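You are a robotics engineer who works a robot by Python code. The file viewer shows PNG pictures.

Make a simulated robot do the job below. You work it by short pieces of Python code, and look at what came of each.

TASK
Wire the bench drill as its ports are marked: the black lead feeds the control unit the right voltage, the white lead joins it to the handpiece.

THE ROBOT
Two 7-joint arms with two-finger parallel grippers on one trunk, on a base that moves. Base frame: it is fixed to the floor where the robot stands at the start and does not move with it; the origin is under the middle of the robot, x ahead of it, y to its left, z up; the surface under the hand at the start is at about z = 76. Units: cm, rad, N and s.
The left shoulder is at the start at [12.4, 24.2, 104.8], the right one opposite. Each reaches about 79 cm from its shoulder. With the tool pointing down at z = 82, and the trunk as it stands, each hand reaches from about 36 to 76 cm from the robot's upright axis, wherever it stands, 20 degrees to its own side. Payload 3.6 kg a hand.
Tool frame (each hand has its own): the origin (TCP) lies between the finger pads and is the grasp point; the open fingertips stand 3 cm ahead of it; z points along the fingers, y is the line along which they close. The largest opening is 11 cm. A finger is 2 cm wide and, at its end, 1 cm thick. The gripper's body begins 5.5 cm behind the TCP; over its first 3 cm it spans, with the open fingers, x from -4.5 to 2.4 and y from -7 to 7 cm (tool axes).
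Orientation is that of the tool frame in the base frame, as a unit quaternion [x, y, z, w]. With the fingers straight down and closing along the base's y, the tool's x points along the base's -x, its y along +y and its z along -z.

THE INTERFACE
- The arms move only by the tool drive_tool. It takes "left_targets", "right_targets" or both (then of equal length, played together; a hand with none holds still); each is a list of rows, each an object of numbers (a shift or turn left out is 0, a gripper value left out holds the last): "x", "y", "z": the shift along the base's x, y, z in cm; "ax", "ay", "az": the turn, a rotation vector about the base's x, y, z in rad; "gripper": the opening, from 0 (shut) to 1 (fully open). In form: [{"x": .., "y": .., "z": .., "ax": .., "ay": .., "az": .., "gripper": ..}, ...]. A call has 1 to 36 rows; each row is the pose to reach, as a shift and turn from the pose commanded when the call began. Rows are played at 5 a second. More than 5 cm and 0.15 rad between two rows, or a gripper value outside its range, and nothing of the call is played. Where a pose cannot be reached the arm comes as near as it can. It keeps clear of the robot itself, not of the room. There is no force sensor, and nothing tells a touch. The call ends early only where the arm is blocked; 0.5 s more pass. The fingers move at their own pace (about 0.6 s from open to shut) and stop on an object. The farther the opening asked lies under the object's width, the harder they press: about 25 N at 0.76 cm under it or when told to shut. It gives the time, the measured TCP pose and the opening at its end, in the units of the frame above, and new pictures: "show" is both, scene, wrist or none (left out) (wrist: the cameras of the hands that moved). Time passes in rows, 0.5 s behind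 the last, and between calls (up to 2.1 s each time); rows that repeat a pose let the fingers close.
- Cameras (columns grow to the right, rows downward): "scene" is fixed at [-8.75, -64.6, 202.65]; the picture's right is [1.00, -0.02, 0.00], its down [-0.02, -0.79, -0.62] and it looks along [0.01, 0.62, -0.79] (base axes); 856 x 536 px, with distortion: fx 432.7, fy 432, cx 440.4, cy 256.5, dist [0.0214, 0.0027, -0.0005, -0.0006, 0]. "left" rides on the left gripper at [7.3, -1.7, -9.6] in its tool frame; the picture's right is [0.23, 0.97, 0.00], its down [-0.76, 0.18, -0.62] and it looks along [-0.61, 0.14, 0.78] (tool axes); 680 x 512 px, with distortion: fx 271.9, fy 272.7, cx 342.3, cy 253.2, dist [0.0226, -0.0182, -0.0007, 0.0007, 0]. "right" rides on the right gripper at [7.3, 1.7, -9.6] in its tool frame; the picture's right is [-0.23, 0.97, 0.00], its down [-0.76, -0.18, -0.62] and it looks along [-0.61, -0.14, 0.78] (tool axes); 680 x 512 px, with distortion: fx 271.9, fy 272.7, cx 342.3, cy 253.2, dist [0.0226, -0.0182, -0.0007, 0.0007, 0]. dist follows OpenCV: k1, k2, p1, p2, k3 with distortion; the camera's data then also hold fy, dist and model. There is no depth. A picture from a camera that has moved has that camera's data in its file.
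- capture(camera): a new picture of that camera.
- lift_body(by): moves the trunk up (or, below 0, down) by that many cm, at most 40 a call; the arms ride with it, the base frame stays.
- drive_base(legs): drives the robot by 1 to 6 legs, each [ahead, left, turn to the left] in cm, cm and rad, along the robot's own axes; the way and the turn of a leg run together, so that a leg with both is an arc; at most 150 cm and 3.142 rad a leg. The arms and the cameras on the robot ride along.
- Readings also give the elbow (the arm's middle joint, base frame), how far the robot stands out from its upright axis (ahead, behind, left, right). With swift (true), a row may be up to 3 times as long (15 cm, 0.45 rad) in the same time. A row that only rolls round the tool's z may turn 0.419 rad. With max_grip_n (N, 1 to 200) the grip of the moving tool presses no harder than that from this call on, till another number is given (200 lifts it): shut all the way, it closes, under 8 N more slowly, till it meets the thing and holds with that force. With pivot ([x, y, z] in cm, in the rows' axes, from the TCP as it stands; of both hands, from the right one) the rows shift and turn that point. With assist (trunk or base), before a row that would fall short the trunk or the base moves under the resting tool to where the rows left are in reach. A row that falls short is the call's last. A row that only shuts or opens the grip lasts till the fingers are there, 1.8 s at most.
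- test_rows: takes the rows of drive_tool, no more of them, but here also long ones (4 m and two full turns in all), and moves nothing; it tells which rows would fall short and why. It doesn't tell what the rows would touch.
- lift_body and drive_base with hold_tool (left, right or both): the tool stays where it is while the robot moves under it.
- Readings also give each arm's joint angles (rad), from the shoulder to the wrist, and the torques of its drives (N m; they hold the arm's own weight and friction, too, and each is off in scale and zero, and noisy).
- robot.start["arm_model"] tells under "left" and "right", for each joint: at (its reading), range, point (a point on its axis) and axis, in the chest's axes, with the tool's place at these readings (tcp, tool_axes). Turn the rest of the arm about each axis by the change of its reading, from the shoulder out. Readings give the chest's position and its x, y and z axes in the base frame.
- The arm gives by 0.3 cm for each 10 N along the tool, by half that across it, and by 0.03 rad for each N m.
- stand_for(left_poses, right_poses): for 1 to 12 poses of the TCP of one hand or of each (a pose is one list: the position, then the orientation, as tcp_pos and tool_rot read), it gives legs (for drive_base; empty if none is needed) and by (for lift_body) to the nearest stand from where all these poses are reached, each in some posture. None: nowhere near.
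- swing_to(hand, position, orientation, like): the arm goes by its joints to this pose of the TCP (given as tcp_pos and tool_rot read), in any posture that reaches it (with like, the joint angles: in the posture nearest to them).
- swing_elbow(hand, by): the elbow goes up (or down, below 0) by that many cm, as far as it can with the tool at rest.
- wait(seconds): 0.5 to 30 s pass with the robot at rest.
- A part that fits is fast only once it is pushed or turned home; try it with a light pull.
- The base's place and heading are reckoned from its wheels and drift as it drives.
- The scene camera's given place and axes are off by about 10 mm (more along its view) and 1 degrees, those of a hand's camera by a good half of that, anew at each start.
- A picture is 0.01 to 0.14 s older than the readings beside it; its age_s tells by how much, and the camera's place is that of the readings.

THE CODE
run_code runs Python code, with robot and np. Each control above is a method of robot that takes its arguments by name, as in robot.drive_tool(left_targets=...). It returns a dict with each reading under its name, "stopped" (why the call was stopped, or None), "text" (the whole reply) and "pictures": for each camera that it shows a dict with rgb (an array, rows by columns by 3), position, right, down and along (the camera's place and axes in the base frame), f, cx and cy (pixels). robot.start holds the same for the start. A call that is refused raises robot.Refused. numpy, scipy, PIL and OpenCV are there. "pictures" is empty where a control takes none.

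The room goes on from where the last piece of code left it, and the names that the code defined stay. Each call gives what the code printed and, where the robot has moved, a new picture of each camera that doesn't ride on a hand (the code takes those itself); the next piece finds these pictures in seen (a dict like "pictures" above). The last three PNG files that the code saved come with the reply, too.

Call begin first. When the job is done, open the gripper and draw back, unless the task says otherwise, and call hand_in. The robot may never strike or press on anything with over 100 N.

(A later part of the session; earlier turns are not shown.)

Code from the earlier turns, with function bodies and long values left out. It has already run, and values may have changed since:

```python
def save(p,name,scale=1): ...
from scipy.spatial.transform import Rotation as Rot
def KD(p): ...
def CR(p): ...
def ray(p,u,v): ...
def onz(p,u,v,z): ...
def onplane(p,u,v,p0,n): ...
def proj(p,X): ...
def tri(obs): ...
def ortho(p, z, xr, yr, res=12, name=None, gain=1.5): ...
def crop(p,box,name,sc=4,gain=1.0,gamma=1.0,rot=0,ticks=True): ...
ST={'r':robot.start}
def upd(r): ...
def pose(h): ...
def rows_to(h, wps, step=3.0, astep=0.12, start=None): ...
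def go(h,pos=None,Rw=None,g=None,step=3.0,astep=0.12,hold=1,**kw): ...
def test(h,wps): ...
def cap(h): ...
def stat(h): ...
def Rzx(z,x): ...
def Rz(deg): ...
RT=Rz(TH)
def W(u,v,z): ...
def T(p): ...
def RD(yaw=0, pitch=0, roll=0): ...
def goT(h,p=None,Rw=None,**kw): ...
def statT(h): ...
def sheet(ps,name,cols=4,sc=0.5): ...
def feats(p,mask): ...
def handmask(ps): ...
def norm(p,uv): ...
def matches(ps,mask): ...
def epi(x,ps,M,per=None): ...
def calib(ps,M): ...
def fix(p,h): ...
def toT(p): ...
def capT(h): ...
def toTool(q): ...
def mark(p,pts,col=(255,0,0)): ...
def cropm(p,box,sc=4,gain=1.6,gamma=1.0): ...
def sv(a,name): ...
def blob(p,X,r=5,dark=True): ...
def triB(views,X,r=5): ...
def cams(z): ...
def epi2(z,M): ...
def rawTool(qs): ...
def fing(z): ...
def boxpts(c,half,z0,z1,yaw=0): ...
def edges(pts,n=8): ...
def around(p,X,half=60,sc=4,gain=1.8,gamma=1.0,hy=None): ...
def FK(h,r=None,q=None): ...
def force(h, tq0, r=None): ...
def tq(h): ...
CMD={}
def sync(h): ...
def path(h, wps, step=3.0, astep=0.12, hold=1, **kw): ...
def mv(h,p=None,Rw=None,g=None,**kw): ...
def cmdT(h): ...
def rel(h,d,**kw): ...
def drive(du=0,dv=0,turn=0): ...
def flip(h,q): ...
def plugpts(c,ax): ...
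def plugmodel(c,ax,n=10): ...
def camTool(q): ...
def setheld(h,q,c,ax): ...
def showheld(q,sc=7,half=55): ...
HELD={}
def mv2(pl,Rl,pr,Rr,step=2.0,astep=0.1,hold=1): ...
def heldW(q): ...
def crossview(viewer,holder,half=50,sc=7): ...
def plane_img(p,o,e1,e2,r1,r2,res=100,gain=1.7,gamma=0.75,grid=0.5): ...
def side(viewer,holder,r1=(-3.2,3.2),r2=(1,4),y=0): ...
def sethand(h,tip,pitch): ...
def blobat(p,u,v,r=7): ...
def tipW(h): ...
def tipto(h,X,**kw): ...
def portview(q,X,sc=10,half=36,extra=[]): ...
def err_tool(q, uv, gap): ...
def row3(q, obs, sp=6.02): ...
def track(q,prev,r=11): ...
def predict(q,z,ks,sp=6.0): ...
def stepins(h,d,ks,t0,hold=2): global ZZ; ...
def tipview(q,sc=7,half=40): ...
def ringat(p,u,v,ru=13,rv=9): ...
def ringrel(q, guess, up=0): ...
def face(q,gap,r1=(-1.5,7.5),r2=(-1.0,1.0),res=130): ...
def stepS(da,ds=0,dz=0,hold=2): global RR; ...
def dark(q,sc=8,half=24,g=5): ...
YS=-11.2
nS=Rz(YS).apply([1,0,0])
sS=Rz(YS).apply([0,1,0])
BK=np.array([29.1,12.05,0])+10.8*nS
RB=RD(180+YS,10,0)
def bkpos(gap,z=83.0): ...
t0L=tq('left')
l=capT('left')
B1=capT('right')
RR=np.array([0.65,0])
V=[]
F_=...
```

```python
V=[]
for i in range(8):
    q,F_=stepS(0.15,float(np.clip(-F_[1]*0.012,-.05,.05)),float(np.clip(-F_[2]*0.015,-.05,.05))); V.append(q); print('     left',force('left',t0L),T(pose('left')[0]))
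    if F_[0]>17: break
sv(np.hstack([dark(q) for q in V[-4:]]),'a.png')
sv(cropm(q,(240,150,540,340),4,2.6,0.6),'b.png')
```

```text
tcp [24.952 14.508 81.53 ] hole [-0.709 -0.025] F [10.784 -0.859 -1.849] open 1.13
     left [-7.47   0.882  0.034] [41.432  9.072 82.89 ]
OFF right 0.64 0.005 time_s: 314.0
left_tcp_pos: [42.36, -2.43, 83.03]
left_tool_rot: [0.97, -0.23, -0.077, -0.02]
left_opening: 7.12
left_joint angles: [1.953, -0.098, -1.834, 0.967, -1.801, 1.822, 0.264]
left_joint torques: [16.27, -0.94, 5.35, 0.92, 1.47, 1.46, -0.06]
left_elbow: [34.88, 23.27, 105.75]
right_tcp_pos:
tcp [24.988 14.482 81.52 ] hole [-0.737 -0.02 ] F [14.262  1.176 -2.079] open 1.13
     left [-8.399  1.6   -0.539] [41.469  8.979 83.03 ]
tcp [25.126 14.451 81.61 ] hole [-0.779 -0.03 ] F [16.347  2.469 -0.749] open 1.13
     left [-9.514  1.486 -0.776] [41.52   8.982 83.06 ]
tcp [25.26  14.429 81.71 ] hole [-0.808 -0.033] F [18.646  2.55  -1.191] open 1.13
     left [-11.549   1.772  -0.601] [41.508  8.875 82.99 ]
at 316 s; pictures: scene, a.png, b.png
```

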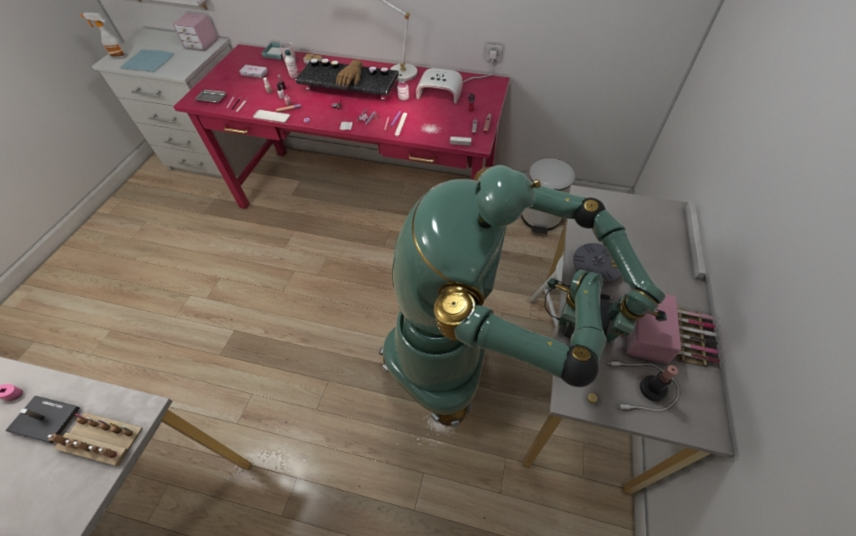

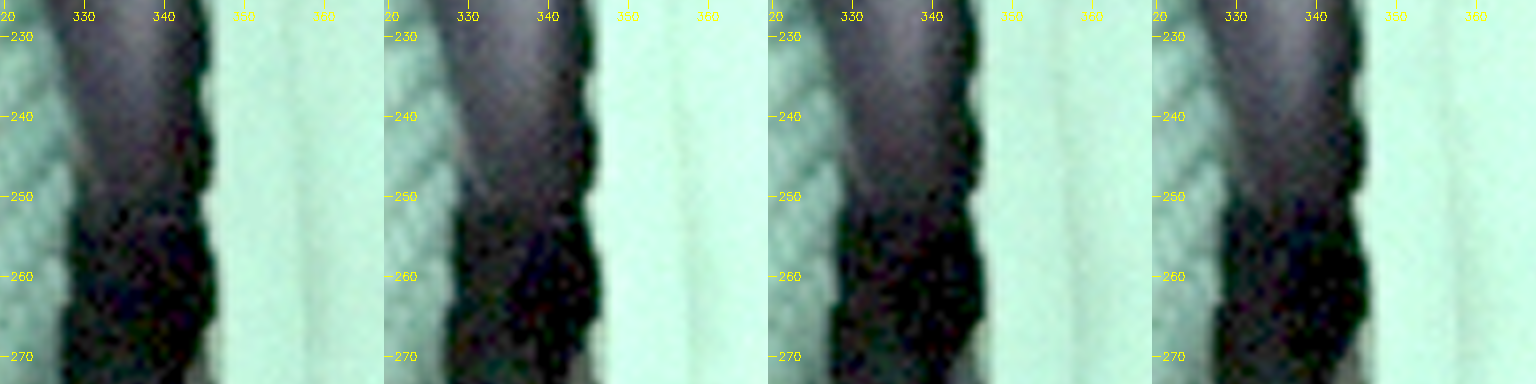

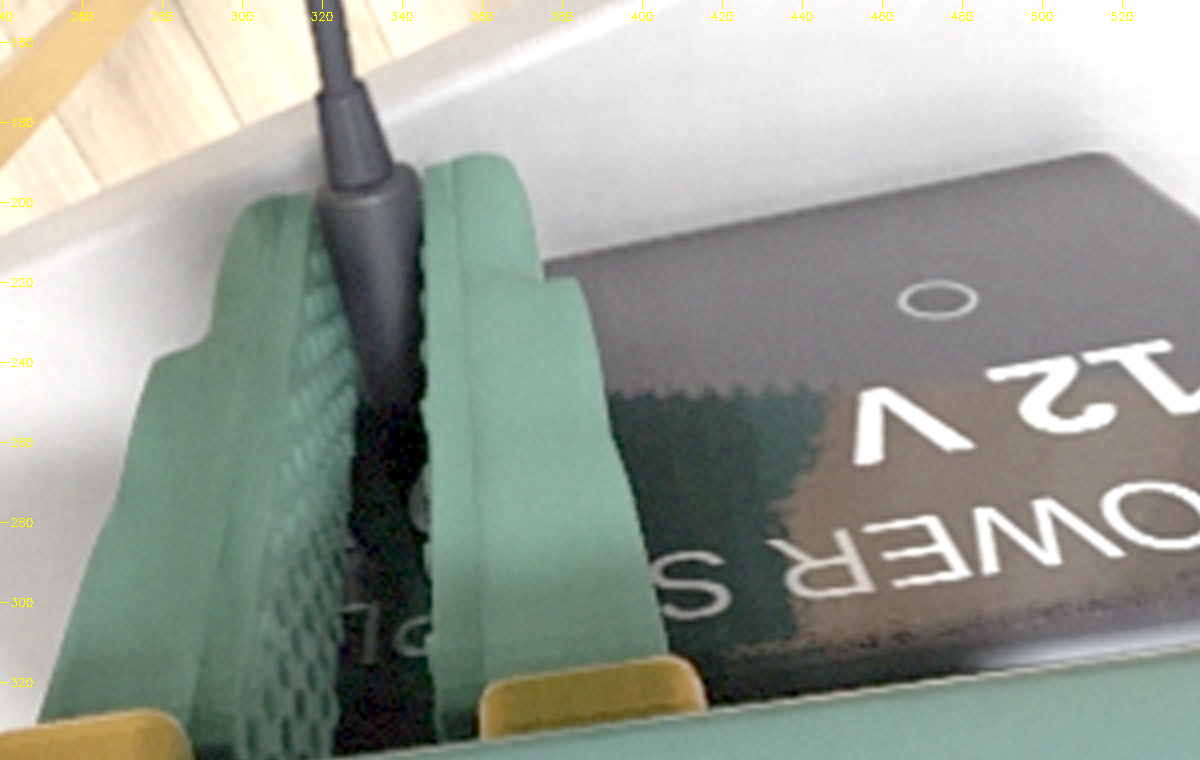

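```python
_path=path
def path(h,wps,step=3.0,astep=0.12,hold=1,tol=1.6,**kw):
    if h not in CMD: sync(h)
    wps=[((None if w[0] is None else W(*w[0])),)+tuple(w[1:]) for w in wps]
    rows=rows_to(h,wps,step,astep,start=CMD[h]); rows+=[rows[-1]]*hold
    assert len(rows)<=36,len(rows)
    r=upd(robot.drive_tool(**{h+'_targets':rows},**kw)); e=rows[-1]
    CMD[h]=(CMD[h][0]+[e['x'],e['y'],e['z']],Rot.from_rotvec([e['ax'],e['ay'],e['az']])*CMD[h][1])
    p,Rw=pose(h); dp=np.linalg.norm(p-CMD[h][0]); da=(Rw*CMD[h][1].inv()).magnitude()
    if r['stopped'] or dp>tol or da>0.08 or 'short' in r['text']:
        print('OFF',h,round(dp,2),round(da,3),r['text'][-400:]); sync(h); r['off']=True
    return r
V=[]
for d in (-0.3,-0.3,-0.15,-0.12,-0.12,-0.1,-0.1,-0.1,-0.1):
    q,F_=stepS(d,float(np.clip(-F_[1]*0.01,-.04,.04)),0); V.append(q)
    if F_[0]<-5.5: break
sv(np.hstack([dark(q) for q in V[-4:]]),'a.png')
```

```text
tcp [25.171 14.384 81.49 ] hole [-0.813 -0.031] F [10.57  -0.303  1.076] open 1.13
tcp [25.158 14.388 81.47 ] hole [-0.81 -0.03] F [ 6.04  -1.924  1.444] open 1.13
tcp [25.158 14.388 81.47 ] hole [-0.812 -0.028] F [ 2.97  -1.37   3.296] open 1.13
tcp [25.086 14.598 81.59 ] hole [-0.792 -0.027] F [ 0.371 -0.066  3.269] open 1.13
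tcp [25.045 14.611 81.59 ] hole [-0.788 -0.032] F [-2.069 -0.008  1.024] open 1.14
tcp [25.032 14.571 81.54 ] hole [-0.781 -0.038] F [-3.927 -0.545  0.915] open 1.13
tcp [24.911 14.499 81.56 ] hole [-0.775 -0.035] F [-3.97   0.492  2.657] open 1.13
tcp [24.898 14.504 81.56 ] hole [-0.766 -0.031] F [-5.53  -0.523  1.071] open 1.13
at 322 s; pictures: scene, a.png
```

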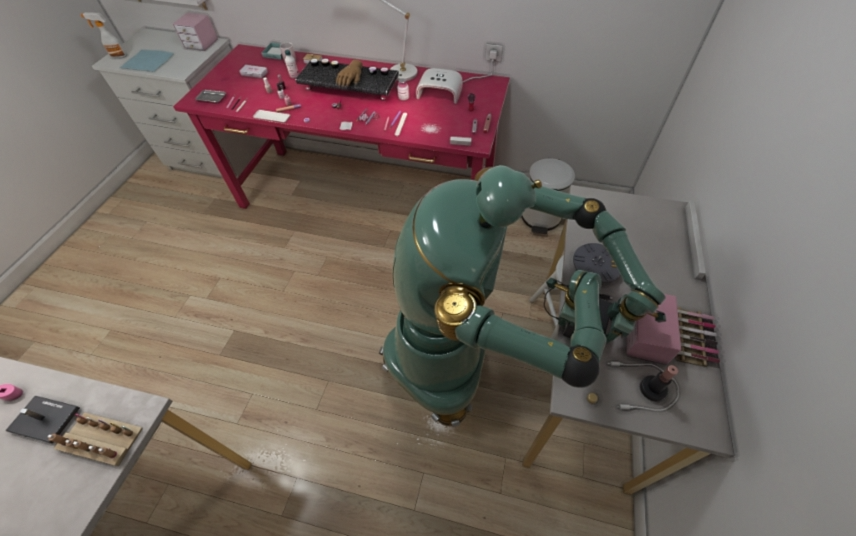

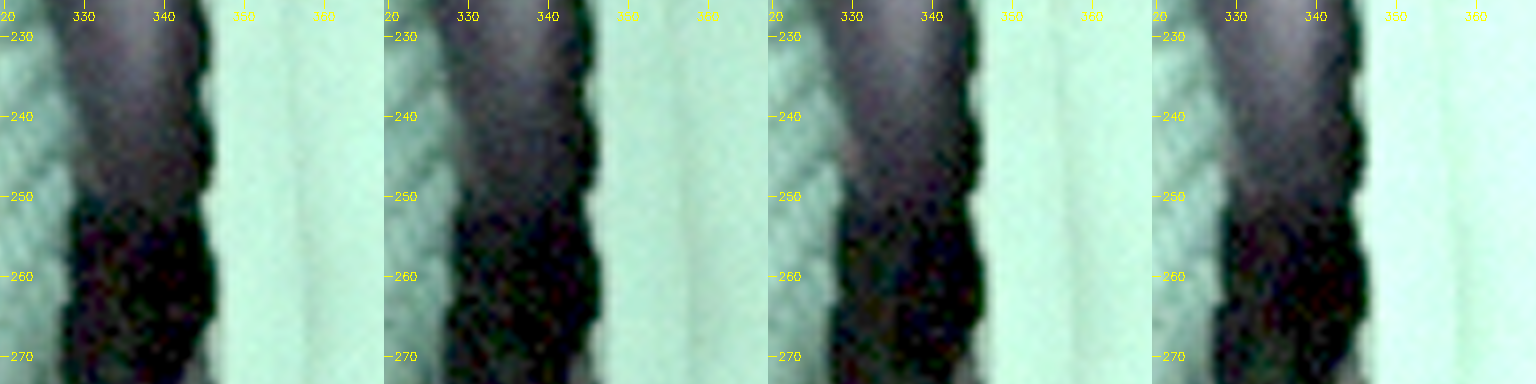

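```python
stepS(0.45); stepS(0.0)
mv('right',g=0.3,hold=4); a=capT('right'); sync('right')
Pc=heldW(a)[0]; print(Pc)
mv('right',cmdT('right')-0.8*nS+[0,0,3.5],step=1); mv('right',g=0.9,hold=3); b=capT('right')
mv('right',(33.5,3,91),RD(YS,0,20),step=1.5,hold=2); c=capT('right')
sv(np.hstack([around(x,Pc+nS,45,6,3,0.6) for x in (a,b,c)]),'a.png')
```

```text
tcp [24.903 14.495 81.56 ] hole [-0.759 -0.036] F [ 4.54  -1.272  1.284] open 1.14
tcp [24.903 14.495 81.56 ] hole [-0.759 -0.037] F [ 4.807 -1.327  0.72 ] open 1.14
[27.132  9.387 79.418]
at 330 s; pictures: scene, a.png
```

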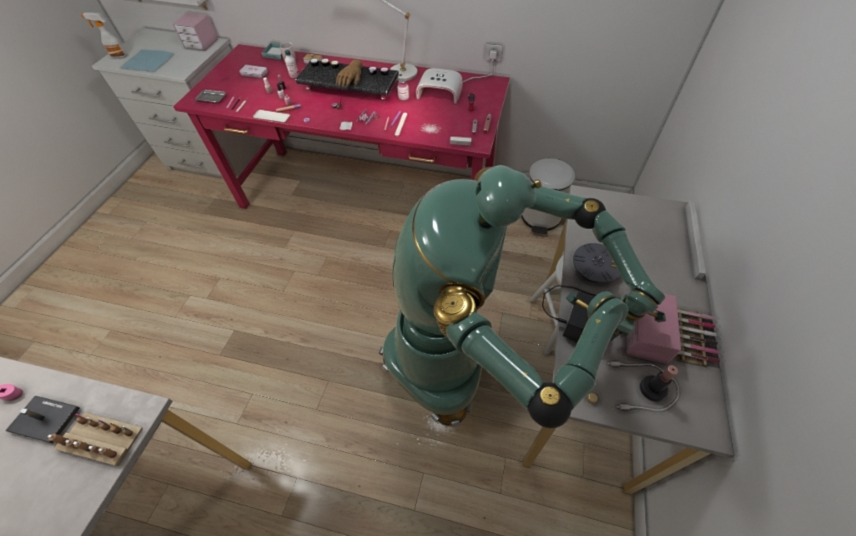

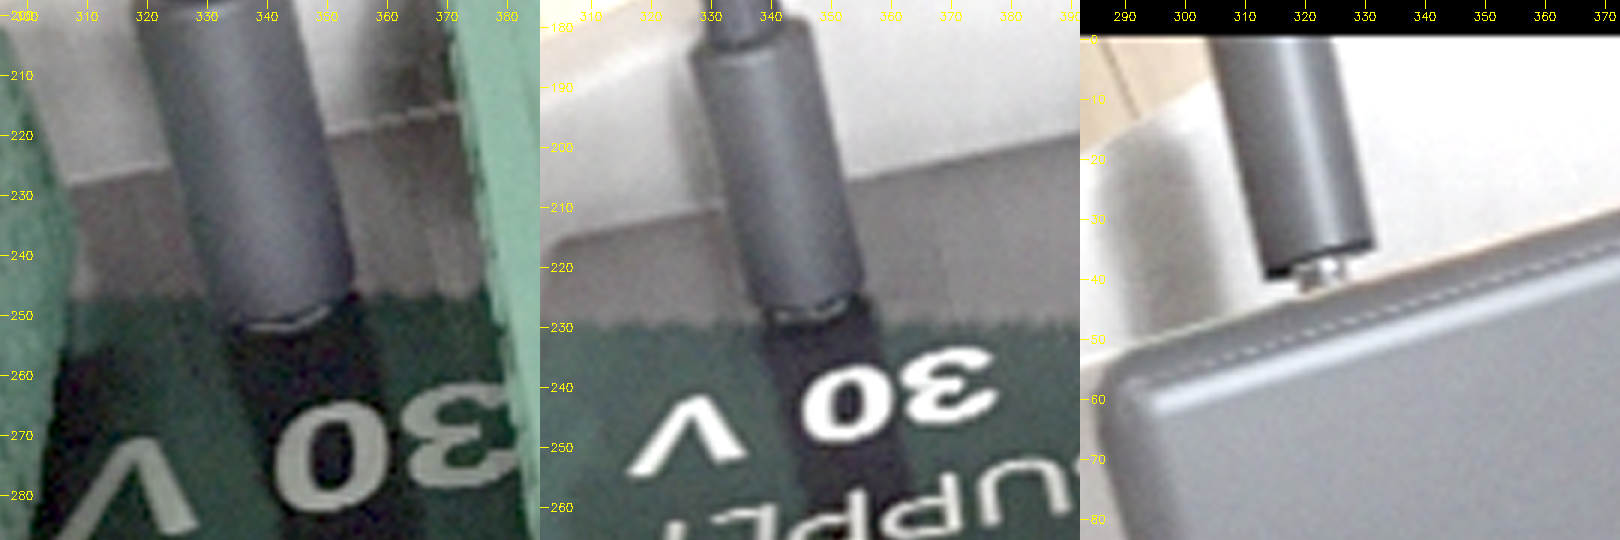

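```python
print(tri([(a,342,251),(b,348,227),(c,322.5,37.5)]))
sv(ortho(c,79.35,(25,31),(6,12),100,gain=2),'b.png')
G=np.array([27.13,9.39,79.35])-0.35*nS; RG=RD(YS,6,0); tcpG=G-RT.inv().apply(RG.apply([0,0,2.0]))
mv('right',tcpG-0.5*nS+[0,0,6],RG,step=1.5); mv('right',tcpG+[0,0,3],g=0.3,step=1); mv('right',tcpG,step=0.7,hold=2); a=capT('right')
print(a['tcp'],tcpG)
setheld('right',a,(27.13,9.39,79.35),nS); sv(showheld(a),'a.png')
```

```text
(array([28.141,  9.038, 79.782]), [0.18, 0.21, 0.39])
[26.791  9.516 81.28 ] [26.582  9.499 81.339]
(array([-0.16 ,  0.   ,  1.956]), array([-0.995,  0.   ,  0.101]))
at 335 s; pictures: scene, b.png, a.png
```

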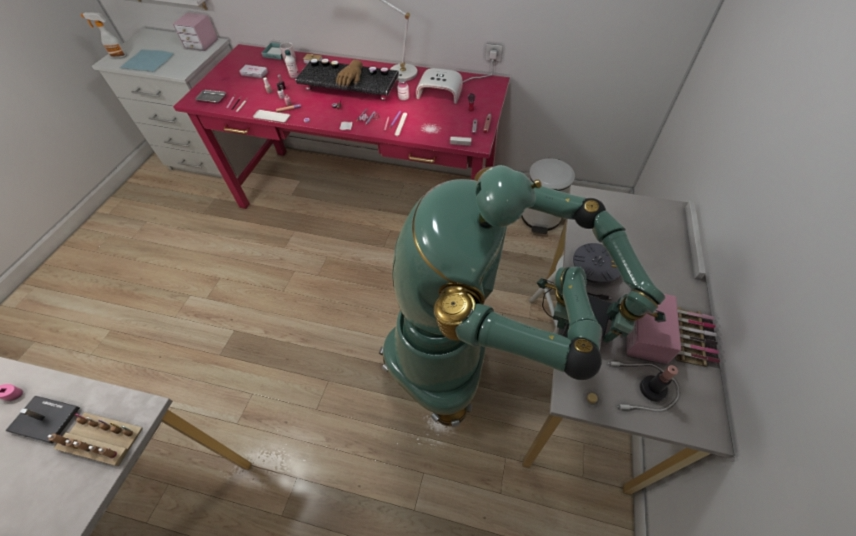

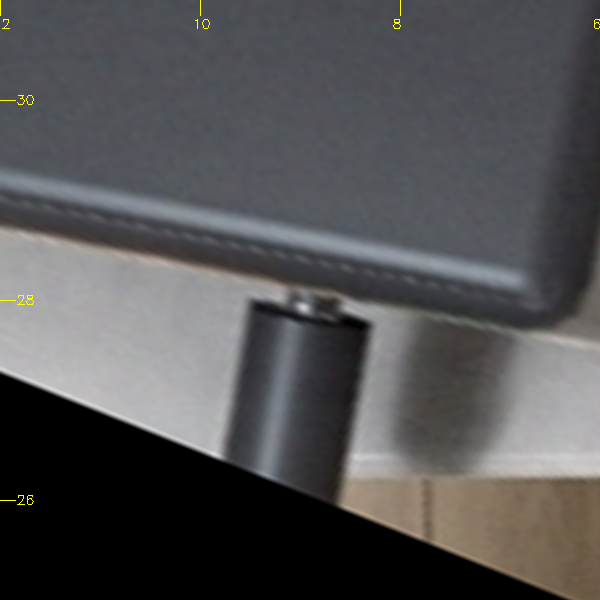

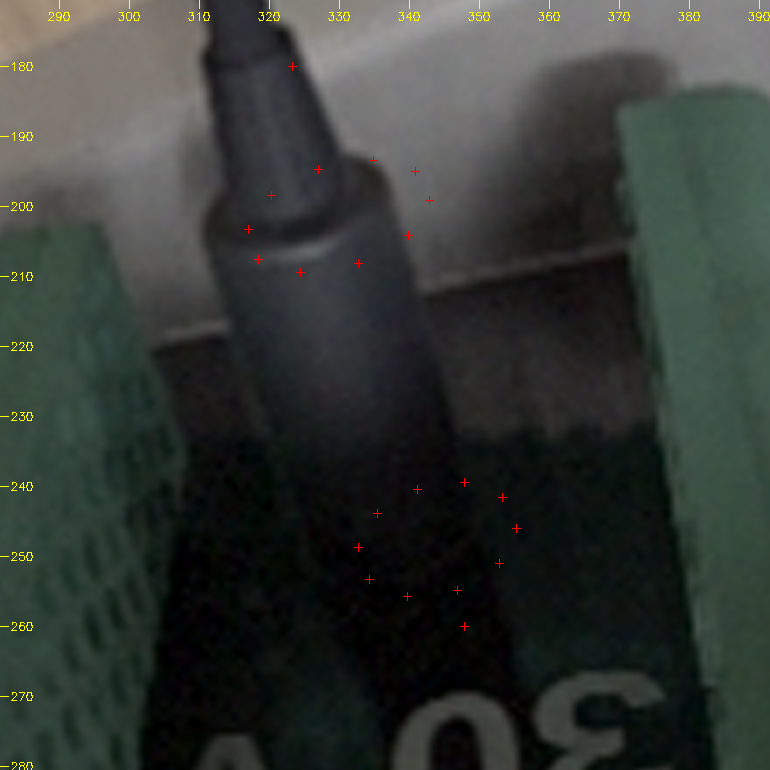

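```python
rel('right',-0.29*sS-0.6*nS,step=0.3); rel('right',0.1*nS,hold=2); t0=tq('right'); a=capT('right')
mv('right',g=0.16,hold=1); mv('right',g=0,hold=4); b=capT('right'); print(b['open'],force('right',t0))
nT=b['R'].inv().apply(nS); upT=b['R'].inv().apply([0,0,1])
setheld('right',b,b['tcp']+b['R'].apply([0,0,1.95])+0.4*nS,nS); tipT=HELD['right'][0]+2.25*HELD['right'][1]
RR=ringrel(b,(-0.75,0)); print(RR); F_=force('right',t0); F_=np.array([F_@nS,F_@sS,F_[2]]); V=[]
for i in range(10):
    q,F_=stepS(0.15,float(np.clip(-F_[1]*0.012,-.06,.06)),float(np.clip(-F_[2]*0.015,-.05,.05))); V.append(q)
    if F_[0]>19: break
sv(np.hstack([showheld(x,5) for x in (a,b,q)]),'a.png')
```

```text
1.11 [ 0.568  0.022 -1.473]
(array([-0.398,  0.   ,  1.99 ]), array([-0.995,  0.   ,  0.101]))
[-0.589 -0.06 ]
tcp [23.875 14.157 81.46 ] hole [-0.584 -0.057] F [ 3.292  1.284 -2.473] open 1.11
tcp [23.879 14.148 81.46 ] hole [-0.573 -0.052] F [ 6.811  0.092 -2.124] open 1.11
tcp [23.928 14.273 81.44 ] hole [-0.689 -0.056] F [ 8.59   1.041 -3.346] open 1.11
tcp [23.964 14.135 81.44 ] hole [-0.769 -0.054] F [10.744  0.214  0.421] open 1.11
tcp [24.161 14.189 81.55 ] hole [-0.799 -0.054] F [12.663  0.955  0.217] open 1.11
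tcp [24.255 14.113 81.52 ] hole [-0.83  -0.058] F [14.336 -0.005  0.96 ] open 1.11
tcp [24.286 14.118 81.52 ] hole [-0.835 -0.058] F [15.966  1.308 -0.124] open 1.11
tcp [24.318 14.1   81.52 ] hole [-0.835 -0.059] F [18.839  0.93  -2.08 ] open 1.11
tcp [24.443 14.096 81.55 ] hole [-0.88  -0.062] F [20.783  1.556 -0.837] open 1.11
at 347 s; pictures: scene, a.png
```

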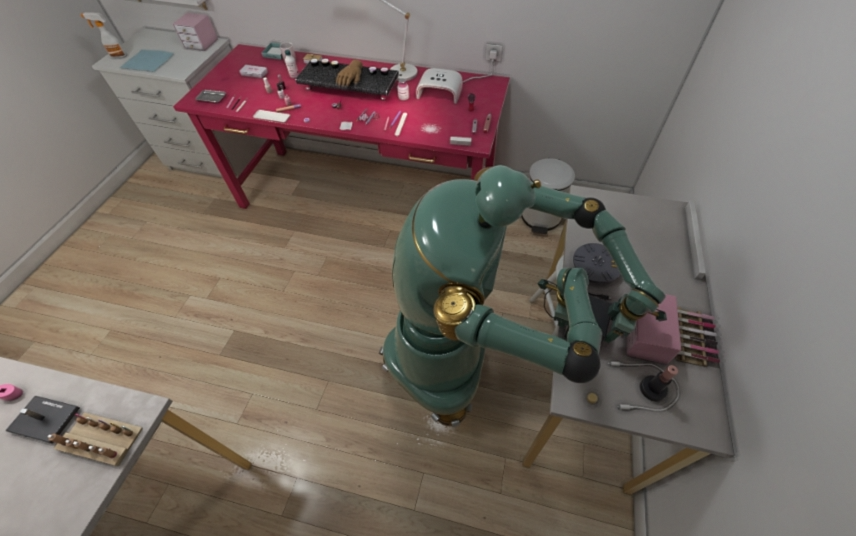

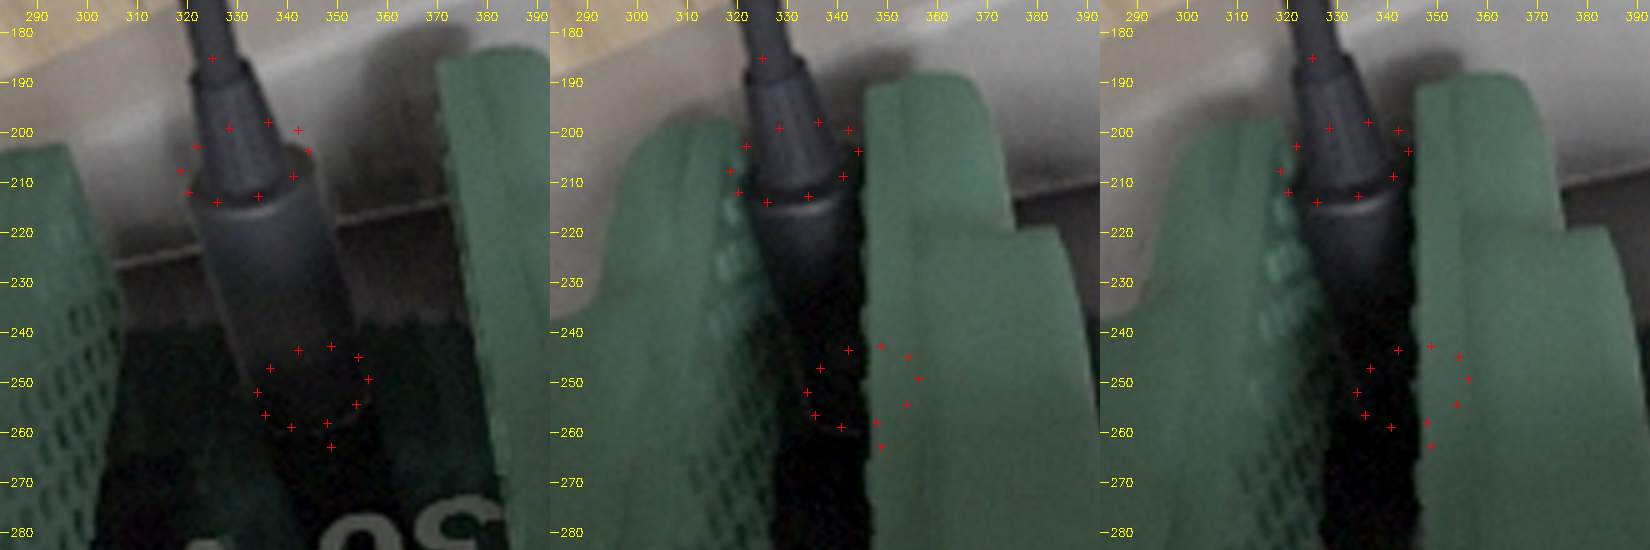

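```python
for d in (-0.4,-0.3,-0.2): q,F_=stepS(d)
mv('right',g=0.3,hold=4); a=capT('right'); sync('right')
mv('right',cmdT('right')-0.8*nS+[0,0,3.5],step=1); mv('right',g=0.9,hold=3); b=capT('right')
mv('right',(33.0,3,91),RD(YS,0,20),step=1.5,hold=2); c=capT('right')
sv(np.hstack([around(x,Pc+nS,45,6,3,0.6) for x in (a,b,c)]),'a.png')
sv(ortho(c,79.35,(25,31),(6,12),100,gain=2),'b.png')
```

```text
tcp [24.416 14.105 81.53 ] hole [-0.896 -0.065] F [11.991  1.676 -0.145] open 1.11
tcp [24.394 14.104 81.51 ] hole [-0.902 -0.069] F [ 4.734  1.279 -0.279] open 1.11
tcp [24.349 14.239 81.55 ] hole [-0.856 -0.066] F [2.145 1.198 2.365] open 1.11
at 356 s; pictures: scene, a.png, b.png
```

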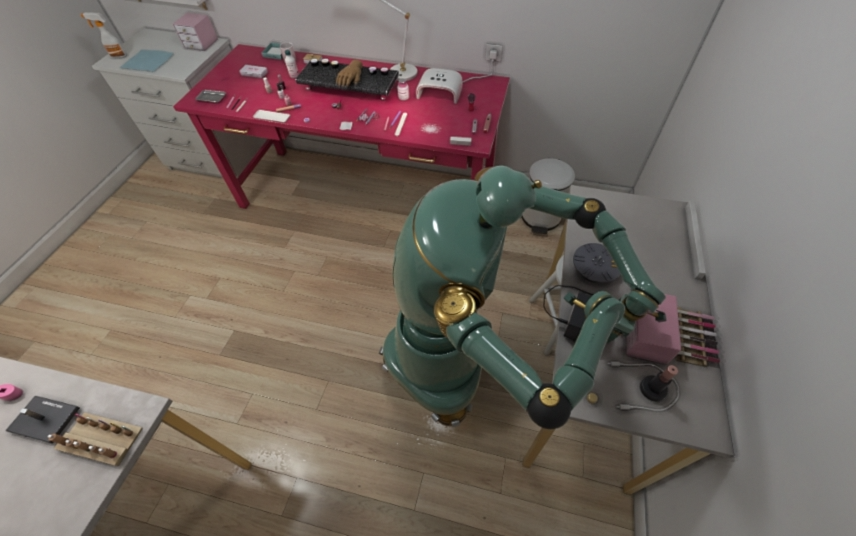

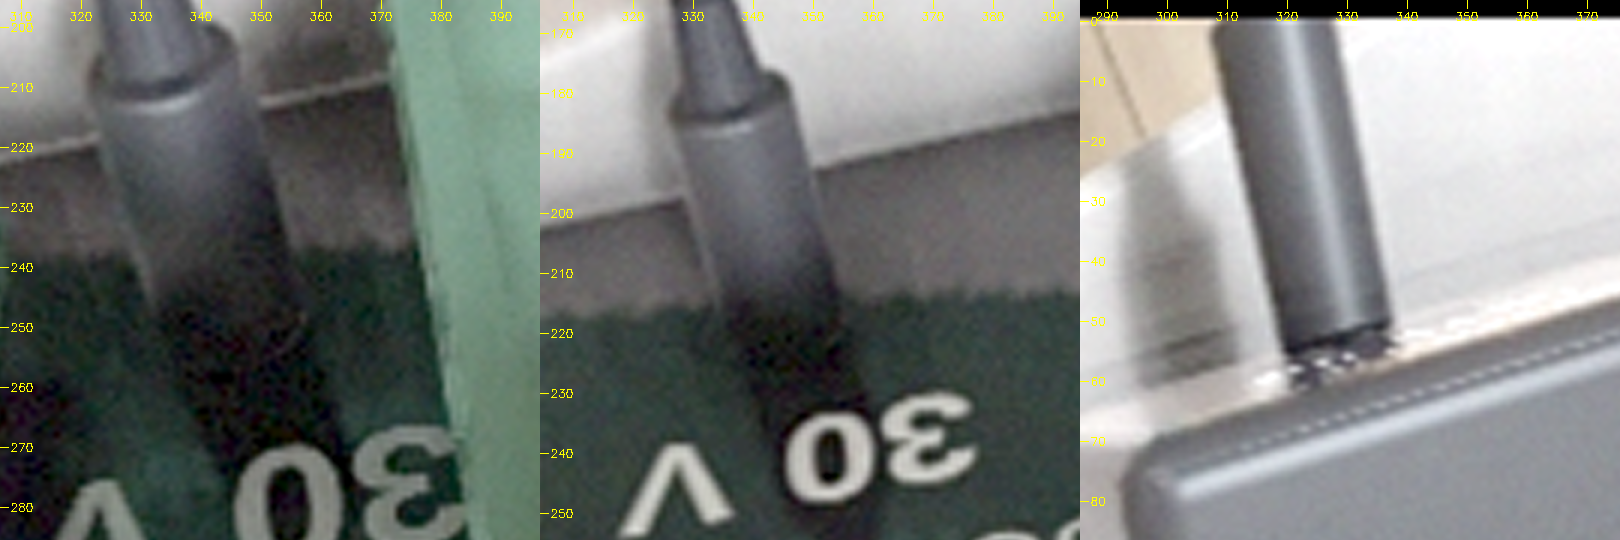

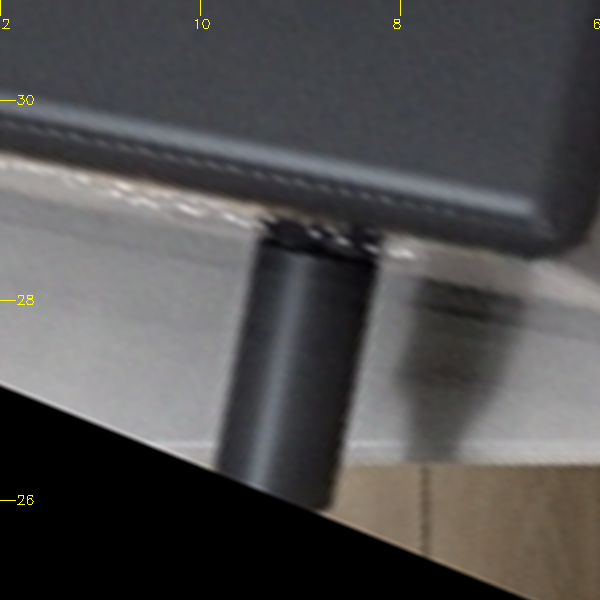

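```python
mv('right',(32,-8,100),RD(0,0,0),g=0.65,step=2)
rel('left',1.2*nS,step=0.4); sync('left'); rel('left',(0,0,14),step=2)
mv('left',(44,22,98),RD(90,0,0)); mv('left',(38,26,98),RD(0,5,0),g=0.3)
drive(8,0)
mv('left',(42,24,86),RD(0,5,0),step=2,hold=2); l=capT('left')
mv('right',(48,0,101),RD(-20,0,0),g=1); mv('right',(60,10,99),RD(-60,0,0),hold=2); a=capT('right')
mv('right',(62,12,97),RD(-90,0,0),hold=2); b=capT('right'); statT('right')
sv(ortho(l,76.5,(30,50),(16,30),40,gain=1.6),'a.png')
sv(np.vstack([cropm(x,(0,0,680,380),1.6,1.7) for x in (a,b)]),'b.png')
```

```text
base [-8.358 13.487] -0.48552248414996946
OFF right 0.97 0.037 s the arm can: row 6 (row 6: the arm is stretched; short by 1.0 cm and 0.035 rad)
right joints allow a turn about the tool's z of: [5.585, -0.524]
trunk travel left (down, up): [-16.3, 60.1]
robot x, y, heading: [-4.47, 15.23, -0.279]
stands out: [74.2, 31.9, 44.3, 30.8]
chest position: [6.02, 12.26, 104.88]
chest axes: [[0.9173, -0.2654, -0.2967], [0.278, 0.9606, 0.0002], [0.285, -0.0827, 0.955]]
OFF right 4.23 0.532 e arm can: row 1 (row 1: the arm is stretched; short by 0.7 cm and 0.087 rad)
right joints allow a turn about the tool's z of: [5.411, -0.698]
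trunk travel left (down, up): [-16.3, 60.1]
robot x, y, heading: [-4.48, 15.23, -0.279]
stands out: [74.2, 31.9, 44.4, 30.8]
chest position: [6.05, 12.29, 104.83]
chest axes: [[0.9171, -0.2653, -0.2974], [0.2779, 0.9606, -0.0001], [0.2857, -0.0825, 0.9548]]
right pT [59.302  9.41  98.98 ] x [-0.507  0.862  0.005] y [0.862 0.507 0.006] z [ 0.003  0.007 -1.   ] open 10.99 
  q [2.143, -0.3, -2.042, 0.113, -1.766, 2.201, -2.48] tq [19.5, 2.24, 1.08, -3.08, -0.06, 0.1, -0.04] elbT [ 32.405   0.612 110.6  ]
at 377 s; pictures: scene, a.png, b.png
```

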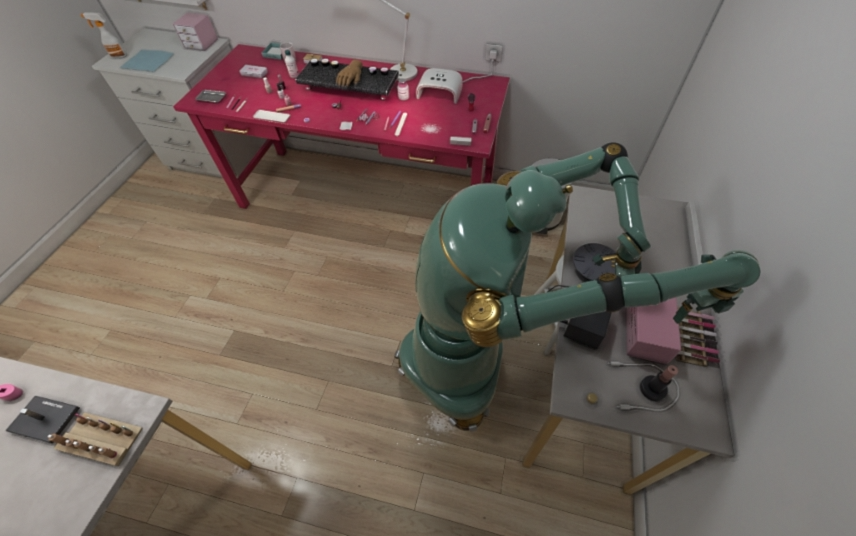

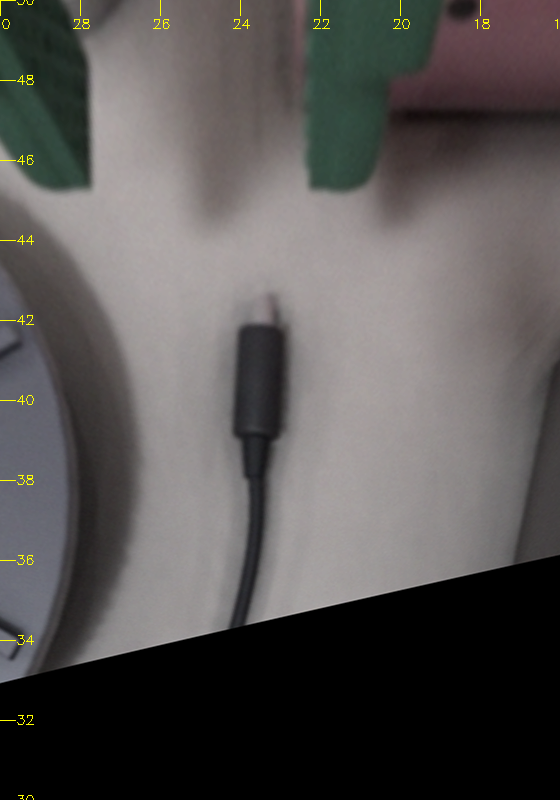

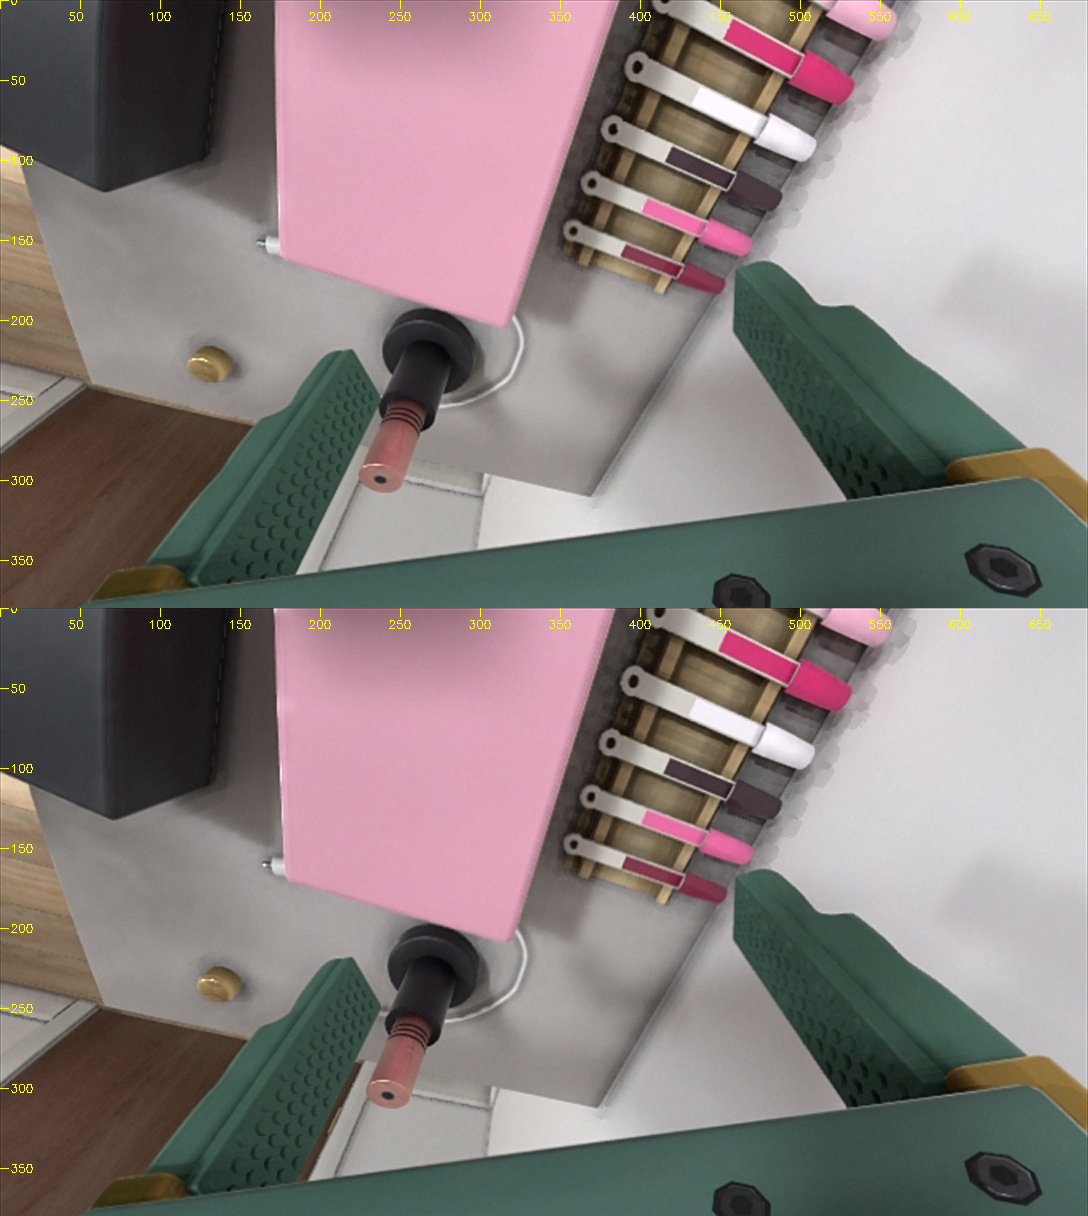

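```python
sv(ortho(b,86.3,(44,72),(0,24),25,gain=1.5),'c.png')
mv('right',(44,-4,101),RD(-20,0,0))
def pick(h,c,yaw,pitch,xoff=-0.3,zc=78.93,g=0.28):
    Rg=RD(yaw,pitch,0); ax=Rz(yaw).apply([1,0,0]); p=np.array([c[0],c[1],0])+ax*(xoff-2.5*np.sin(np.radians(pitch)))
    mv(h,p+[0,0,81.3],Rg,g=g,step=1.2,hold=2)
    e=T(pose(h)[0])-cmdT(h); print('offset',e); p=p-np.clip(e,-.3,.3)*[0.7,0.7,0]
    mv(h,p+[0,0,80],step=0.5); t0=tq(h); z=79.6+float(np.clip(-e[2],-.3,.3))
    for i in range(10):
        mv(h,p+[0,0,z],step=0.2); F_=force(h,t0)
        if F_[2]<-2: break
        z-=0.12 if i else 0.35
    print('z',z,T(pose(h)[0]),F_); a=capT(h); setheld(h,a,(c[0],c[1],76.5),ax); return a
a=pick('left',(40.4,23.55),-1,3); sv(showheld(a),'a.png')
```

```text
offset [ 0.202 -0.058 -0.04 ]
z 78.80999999999996 [40.183 23.607 79.05 ] [ 1.231 -0.902 -5.781]
(array([-0.08 ,  0.   ,  2.558]), array([-0.999,  0.   ,  0.054]))
at 386 s; pictures: scene, c.png, a.png
```

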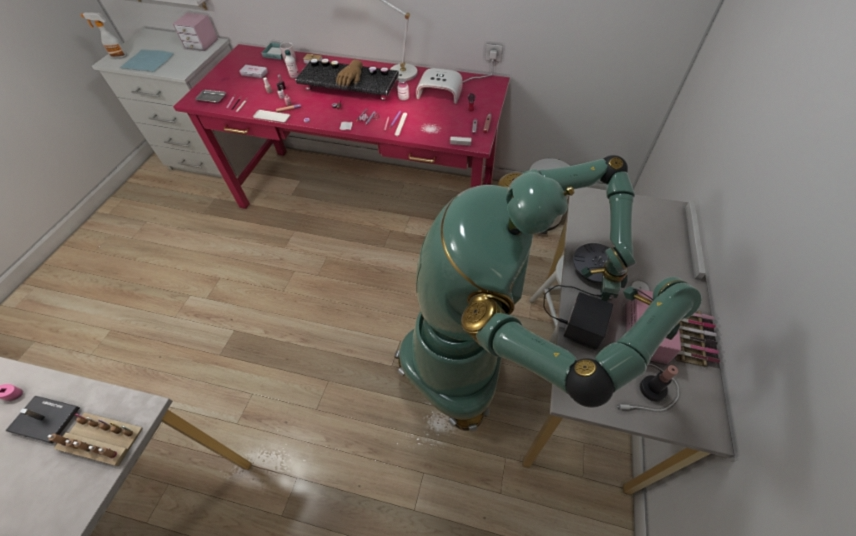

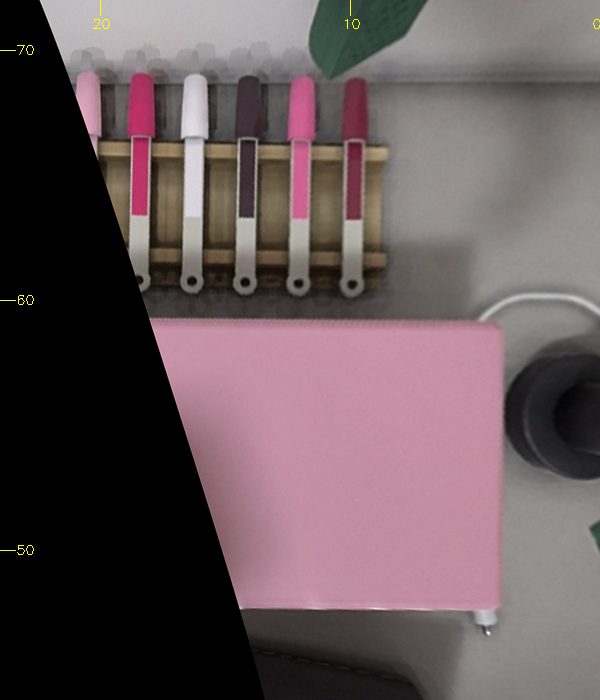

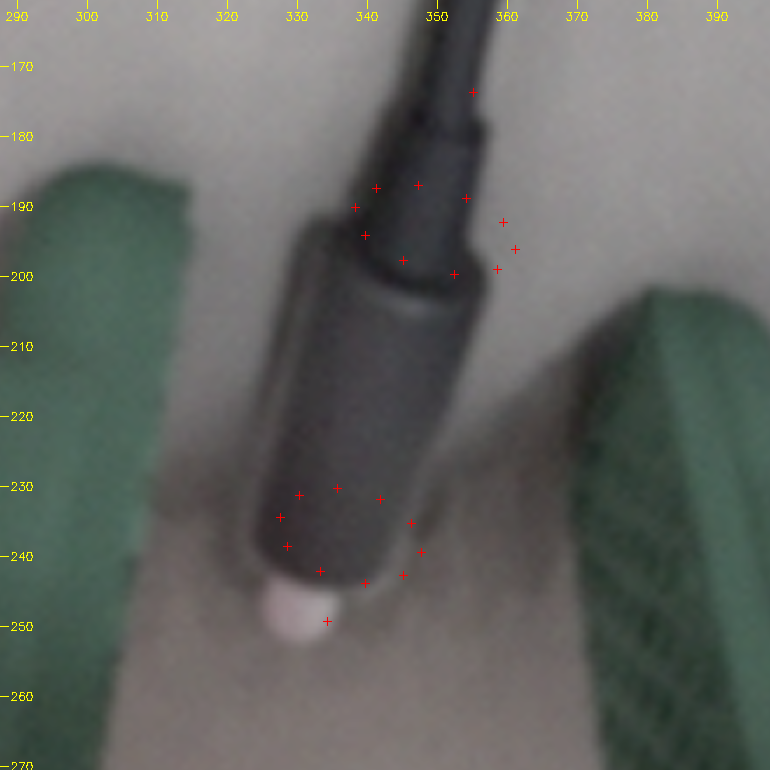

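```python
rel('left',(0,0,0.4),step=0.3); rel('left',(-0.35,-0.19,0),step=0.3); rel('left',(0,0,-0.32),step=0.2,hold=2); a=capT('left')
mv('left',g=0.16,hold=1); mv('left',g=0,hold=5); b=capT('left'); print(b['open'])
for dz in (0.2,0.3,0.5,1.0): rel('left',(0,0,dz),step=0.3); print(ST['r']['left_opening'])
c=capT('left'); sv(np.hstack([showheld(x,5) for x in (a,b,c)]),'a.png')
```

```text
1.12
1.12
1.12
1.12
1.12
at 394 s; pictures: scene, a.png
```

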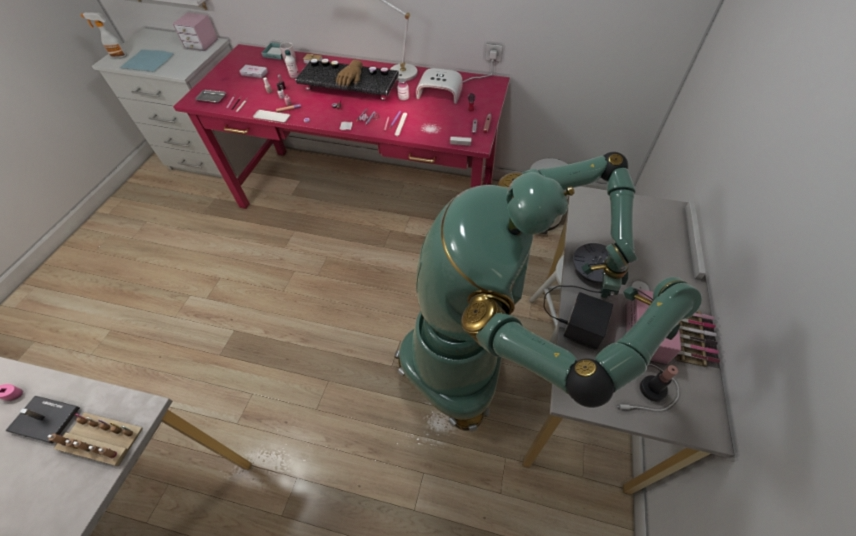

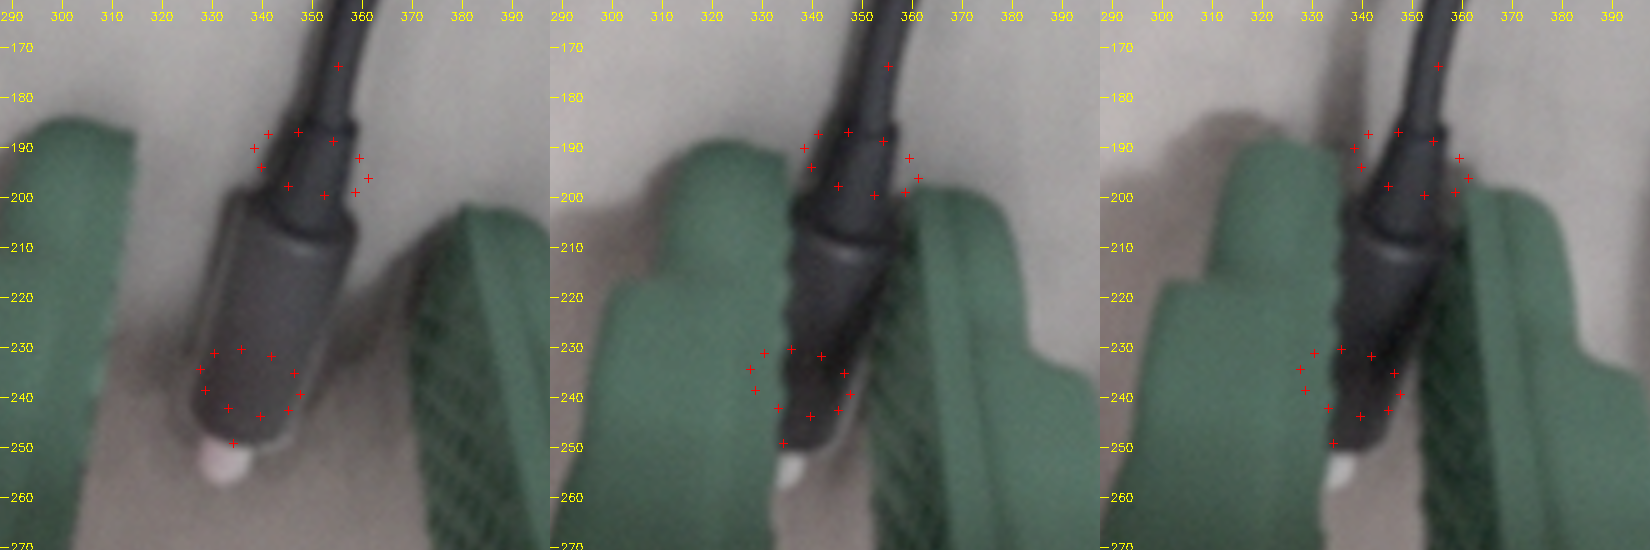

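```python
sethand('left',(-2.8,2.62),3.5)
mv('left',(39,24,88.5),RD(0,3.5,-20),step=1.0,astep=0.06)
mv('right',(41.5,8,91.5),RD(0,0,38),g=0,step=2,hold=3)
P1=(capT('left'),capT('right'))
mv('right',(39,8,91.5),step=2,hold=3); P2=(capT('left'),capT('right'))
sv(np.vstack([side(b,a,(-3.5,3)) for a,b in (P1,P2)]),'a.png'); sv(showheld(P2[0]),'b.png')
```

```text
at 399 s; pictures: scene, a.png, b.png
```

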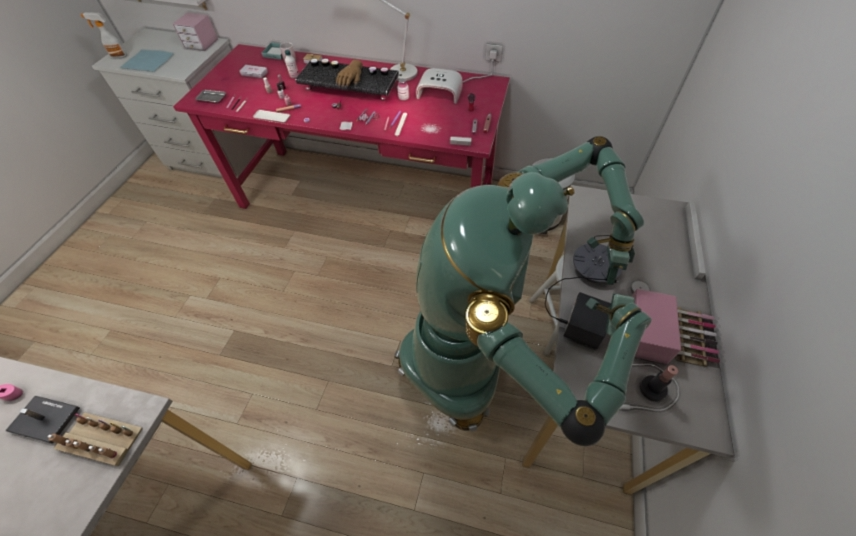

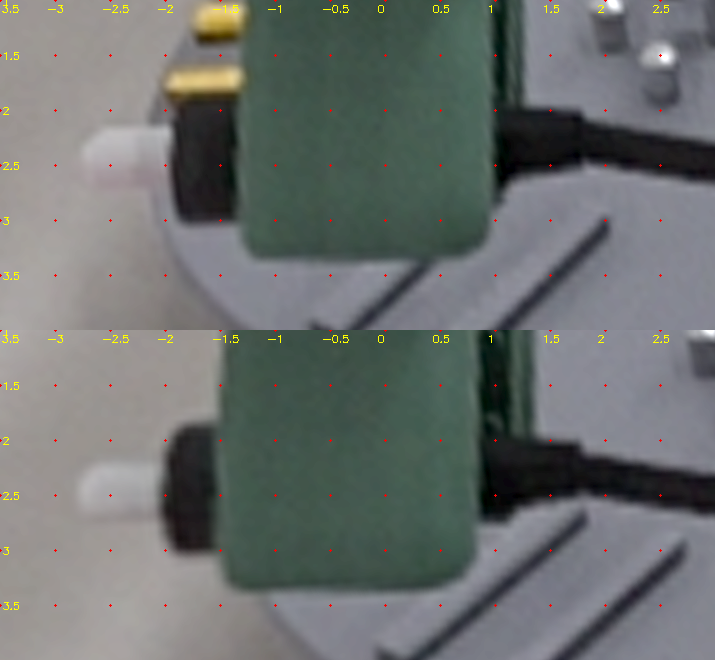

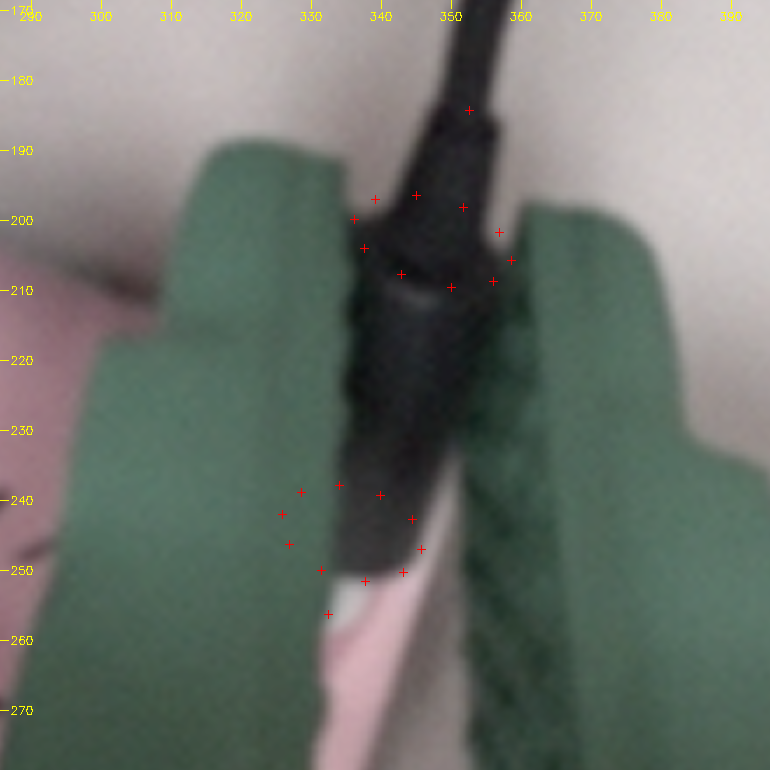

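```python
sethand('left',(-2.76,2.48),3.0)
mv('right',(42,-2,98),RD(0,0,0),step=2)
mv('left',(40.5,23.3,84),RD(0,3,0),step=1.0,astep=0.06)
IN=np.array([47.4,19.1,79.4])
tipto('left',IN+[-2.2,2.6,0.3],step=0.7,hold=2); l=capT('left')
c_,ax_=heldW(l); d=IN-(c_+2.25*ax_)
o=track(l,predict(l,[d[0],d[1],d[2],0],(0,-1,-2)),14); ZZ,res=row3(l,o,6.0); print(o,ZZ,res)
sv(cropm(l,(0,0,680,380),1.6,1.7),'b.png')
```

```text
tip [45.222 21.74  79.633] [ 1.    -0.     0.002]
{0: (np.float64(289.45674311684894), np.float64(274.97748242713465)), -1: (np.float64(175.98883922491922), np.float64(254.00499052371072)), -2: (np.float64(59.54214666650767), np.float64(233.6480342324697))} [ 1.47  -2.281  0.456 -0.007  0.015] [-4.02  -3.063  7.7    2.93  -3.9   -0.032 -0.655  5.028]
at 405 s; pictures: scene, b.png
```

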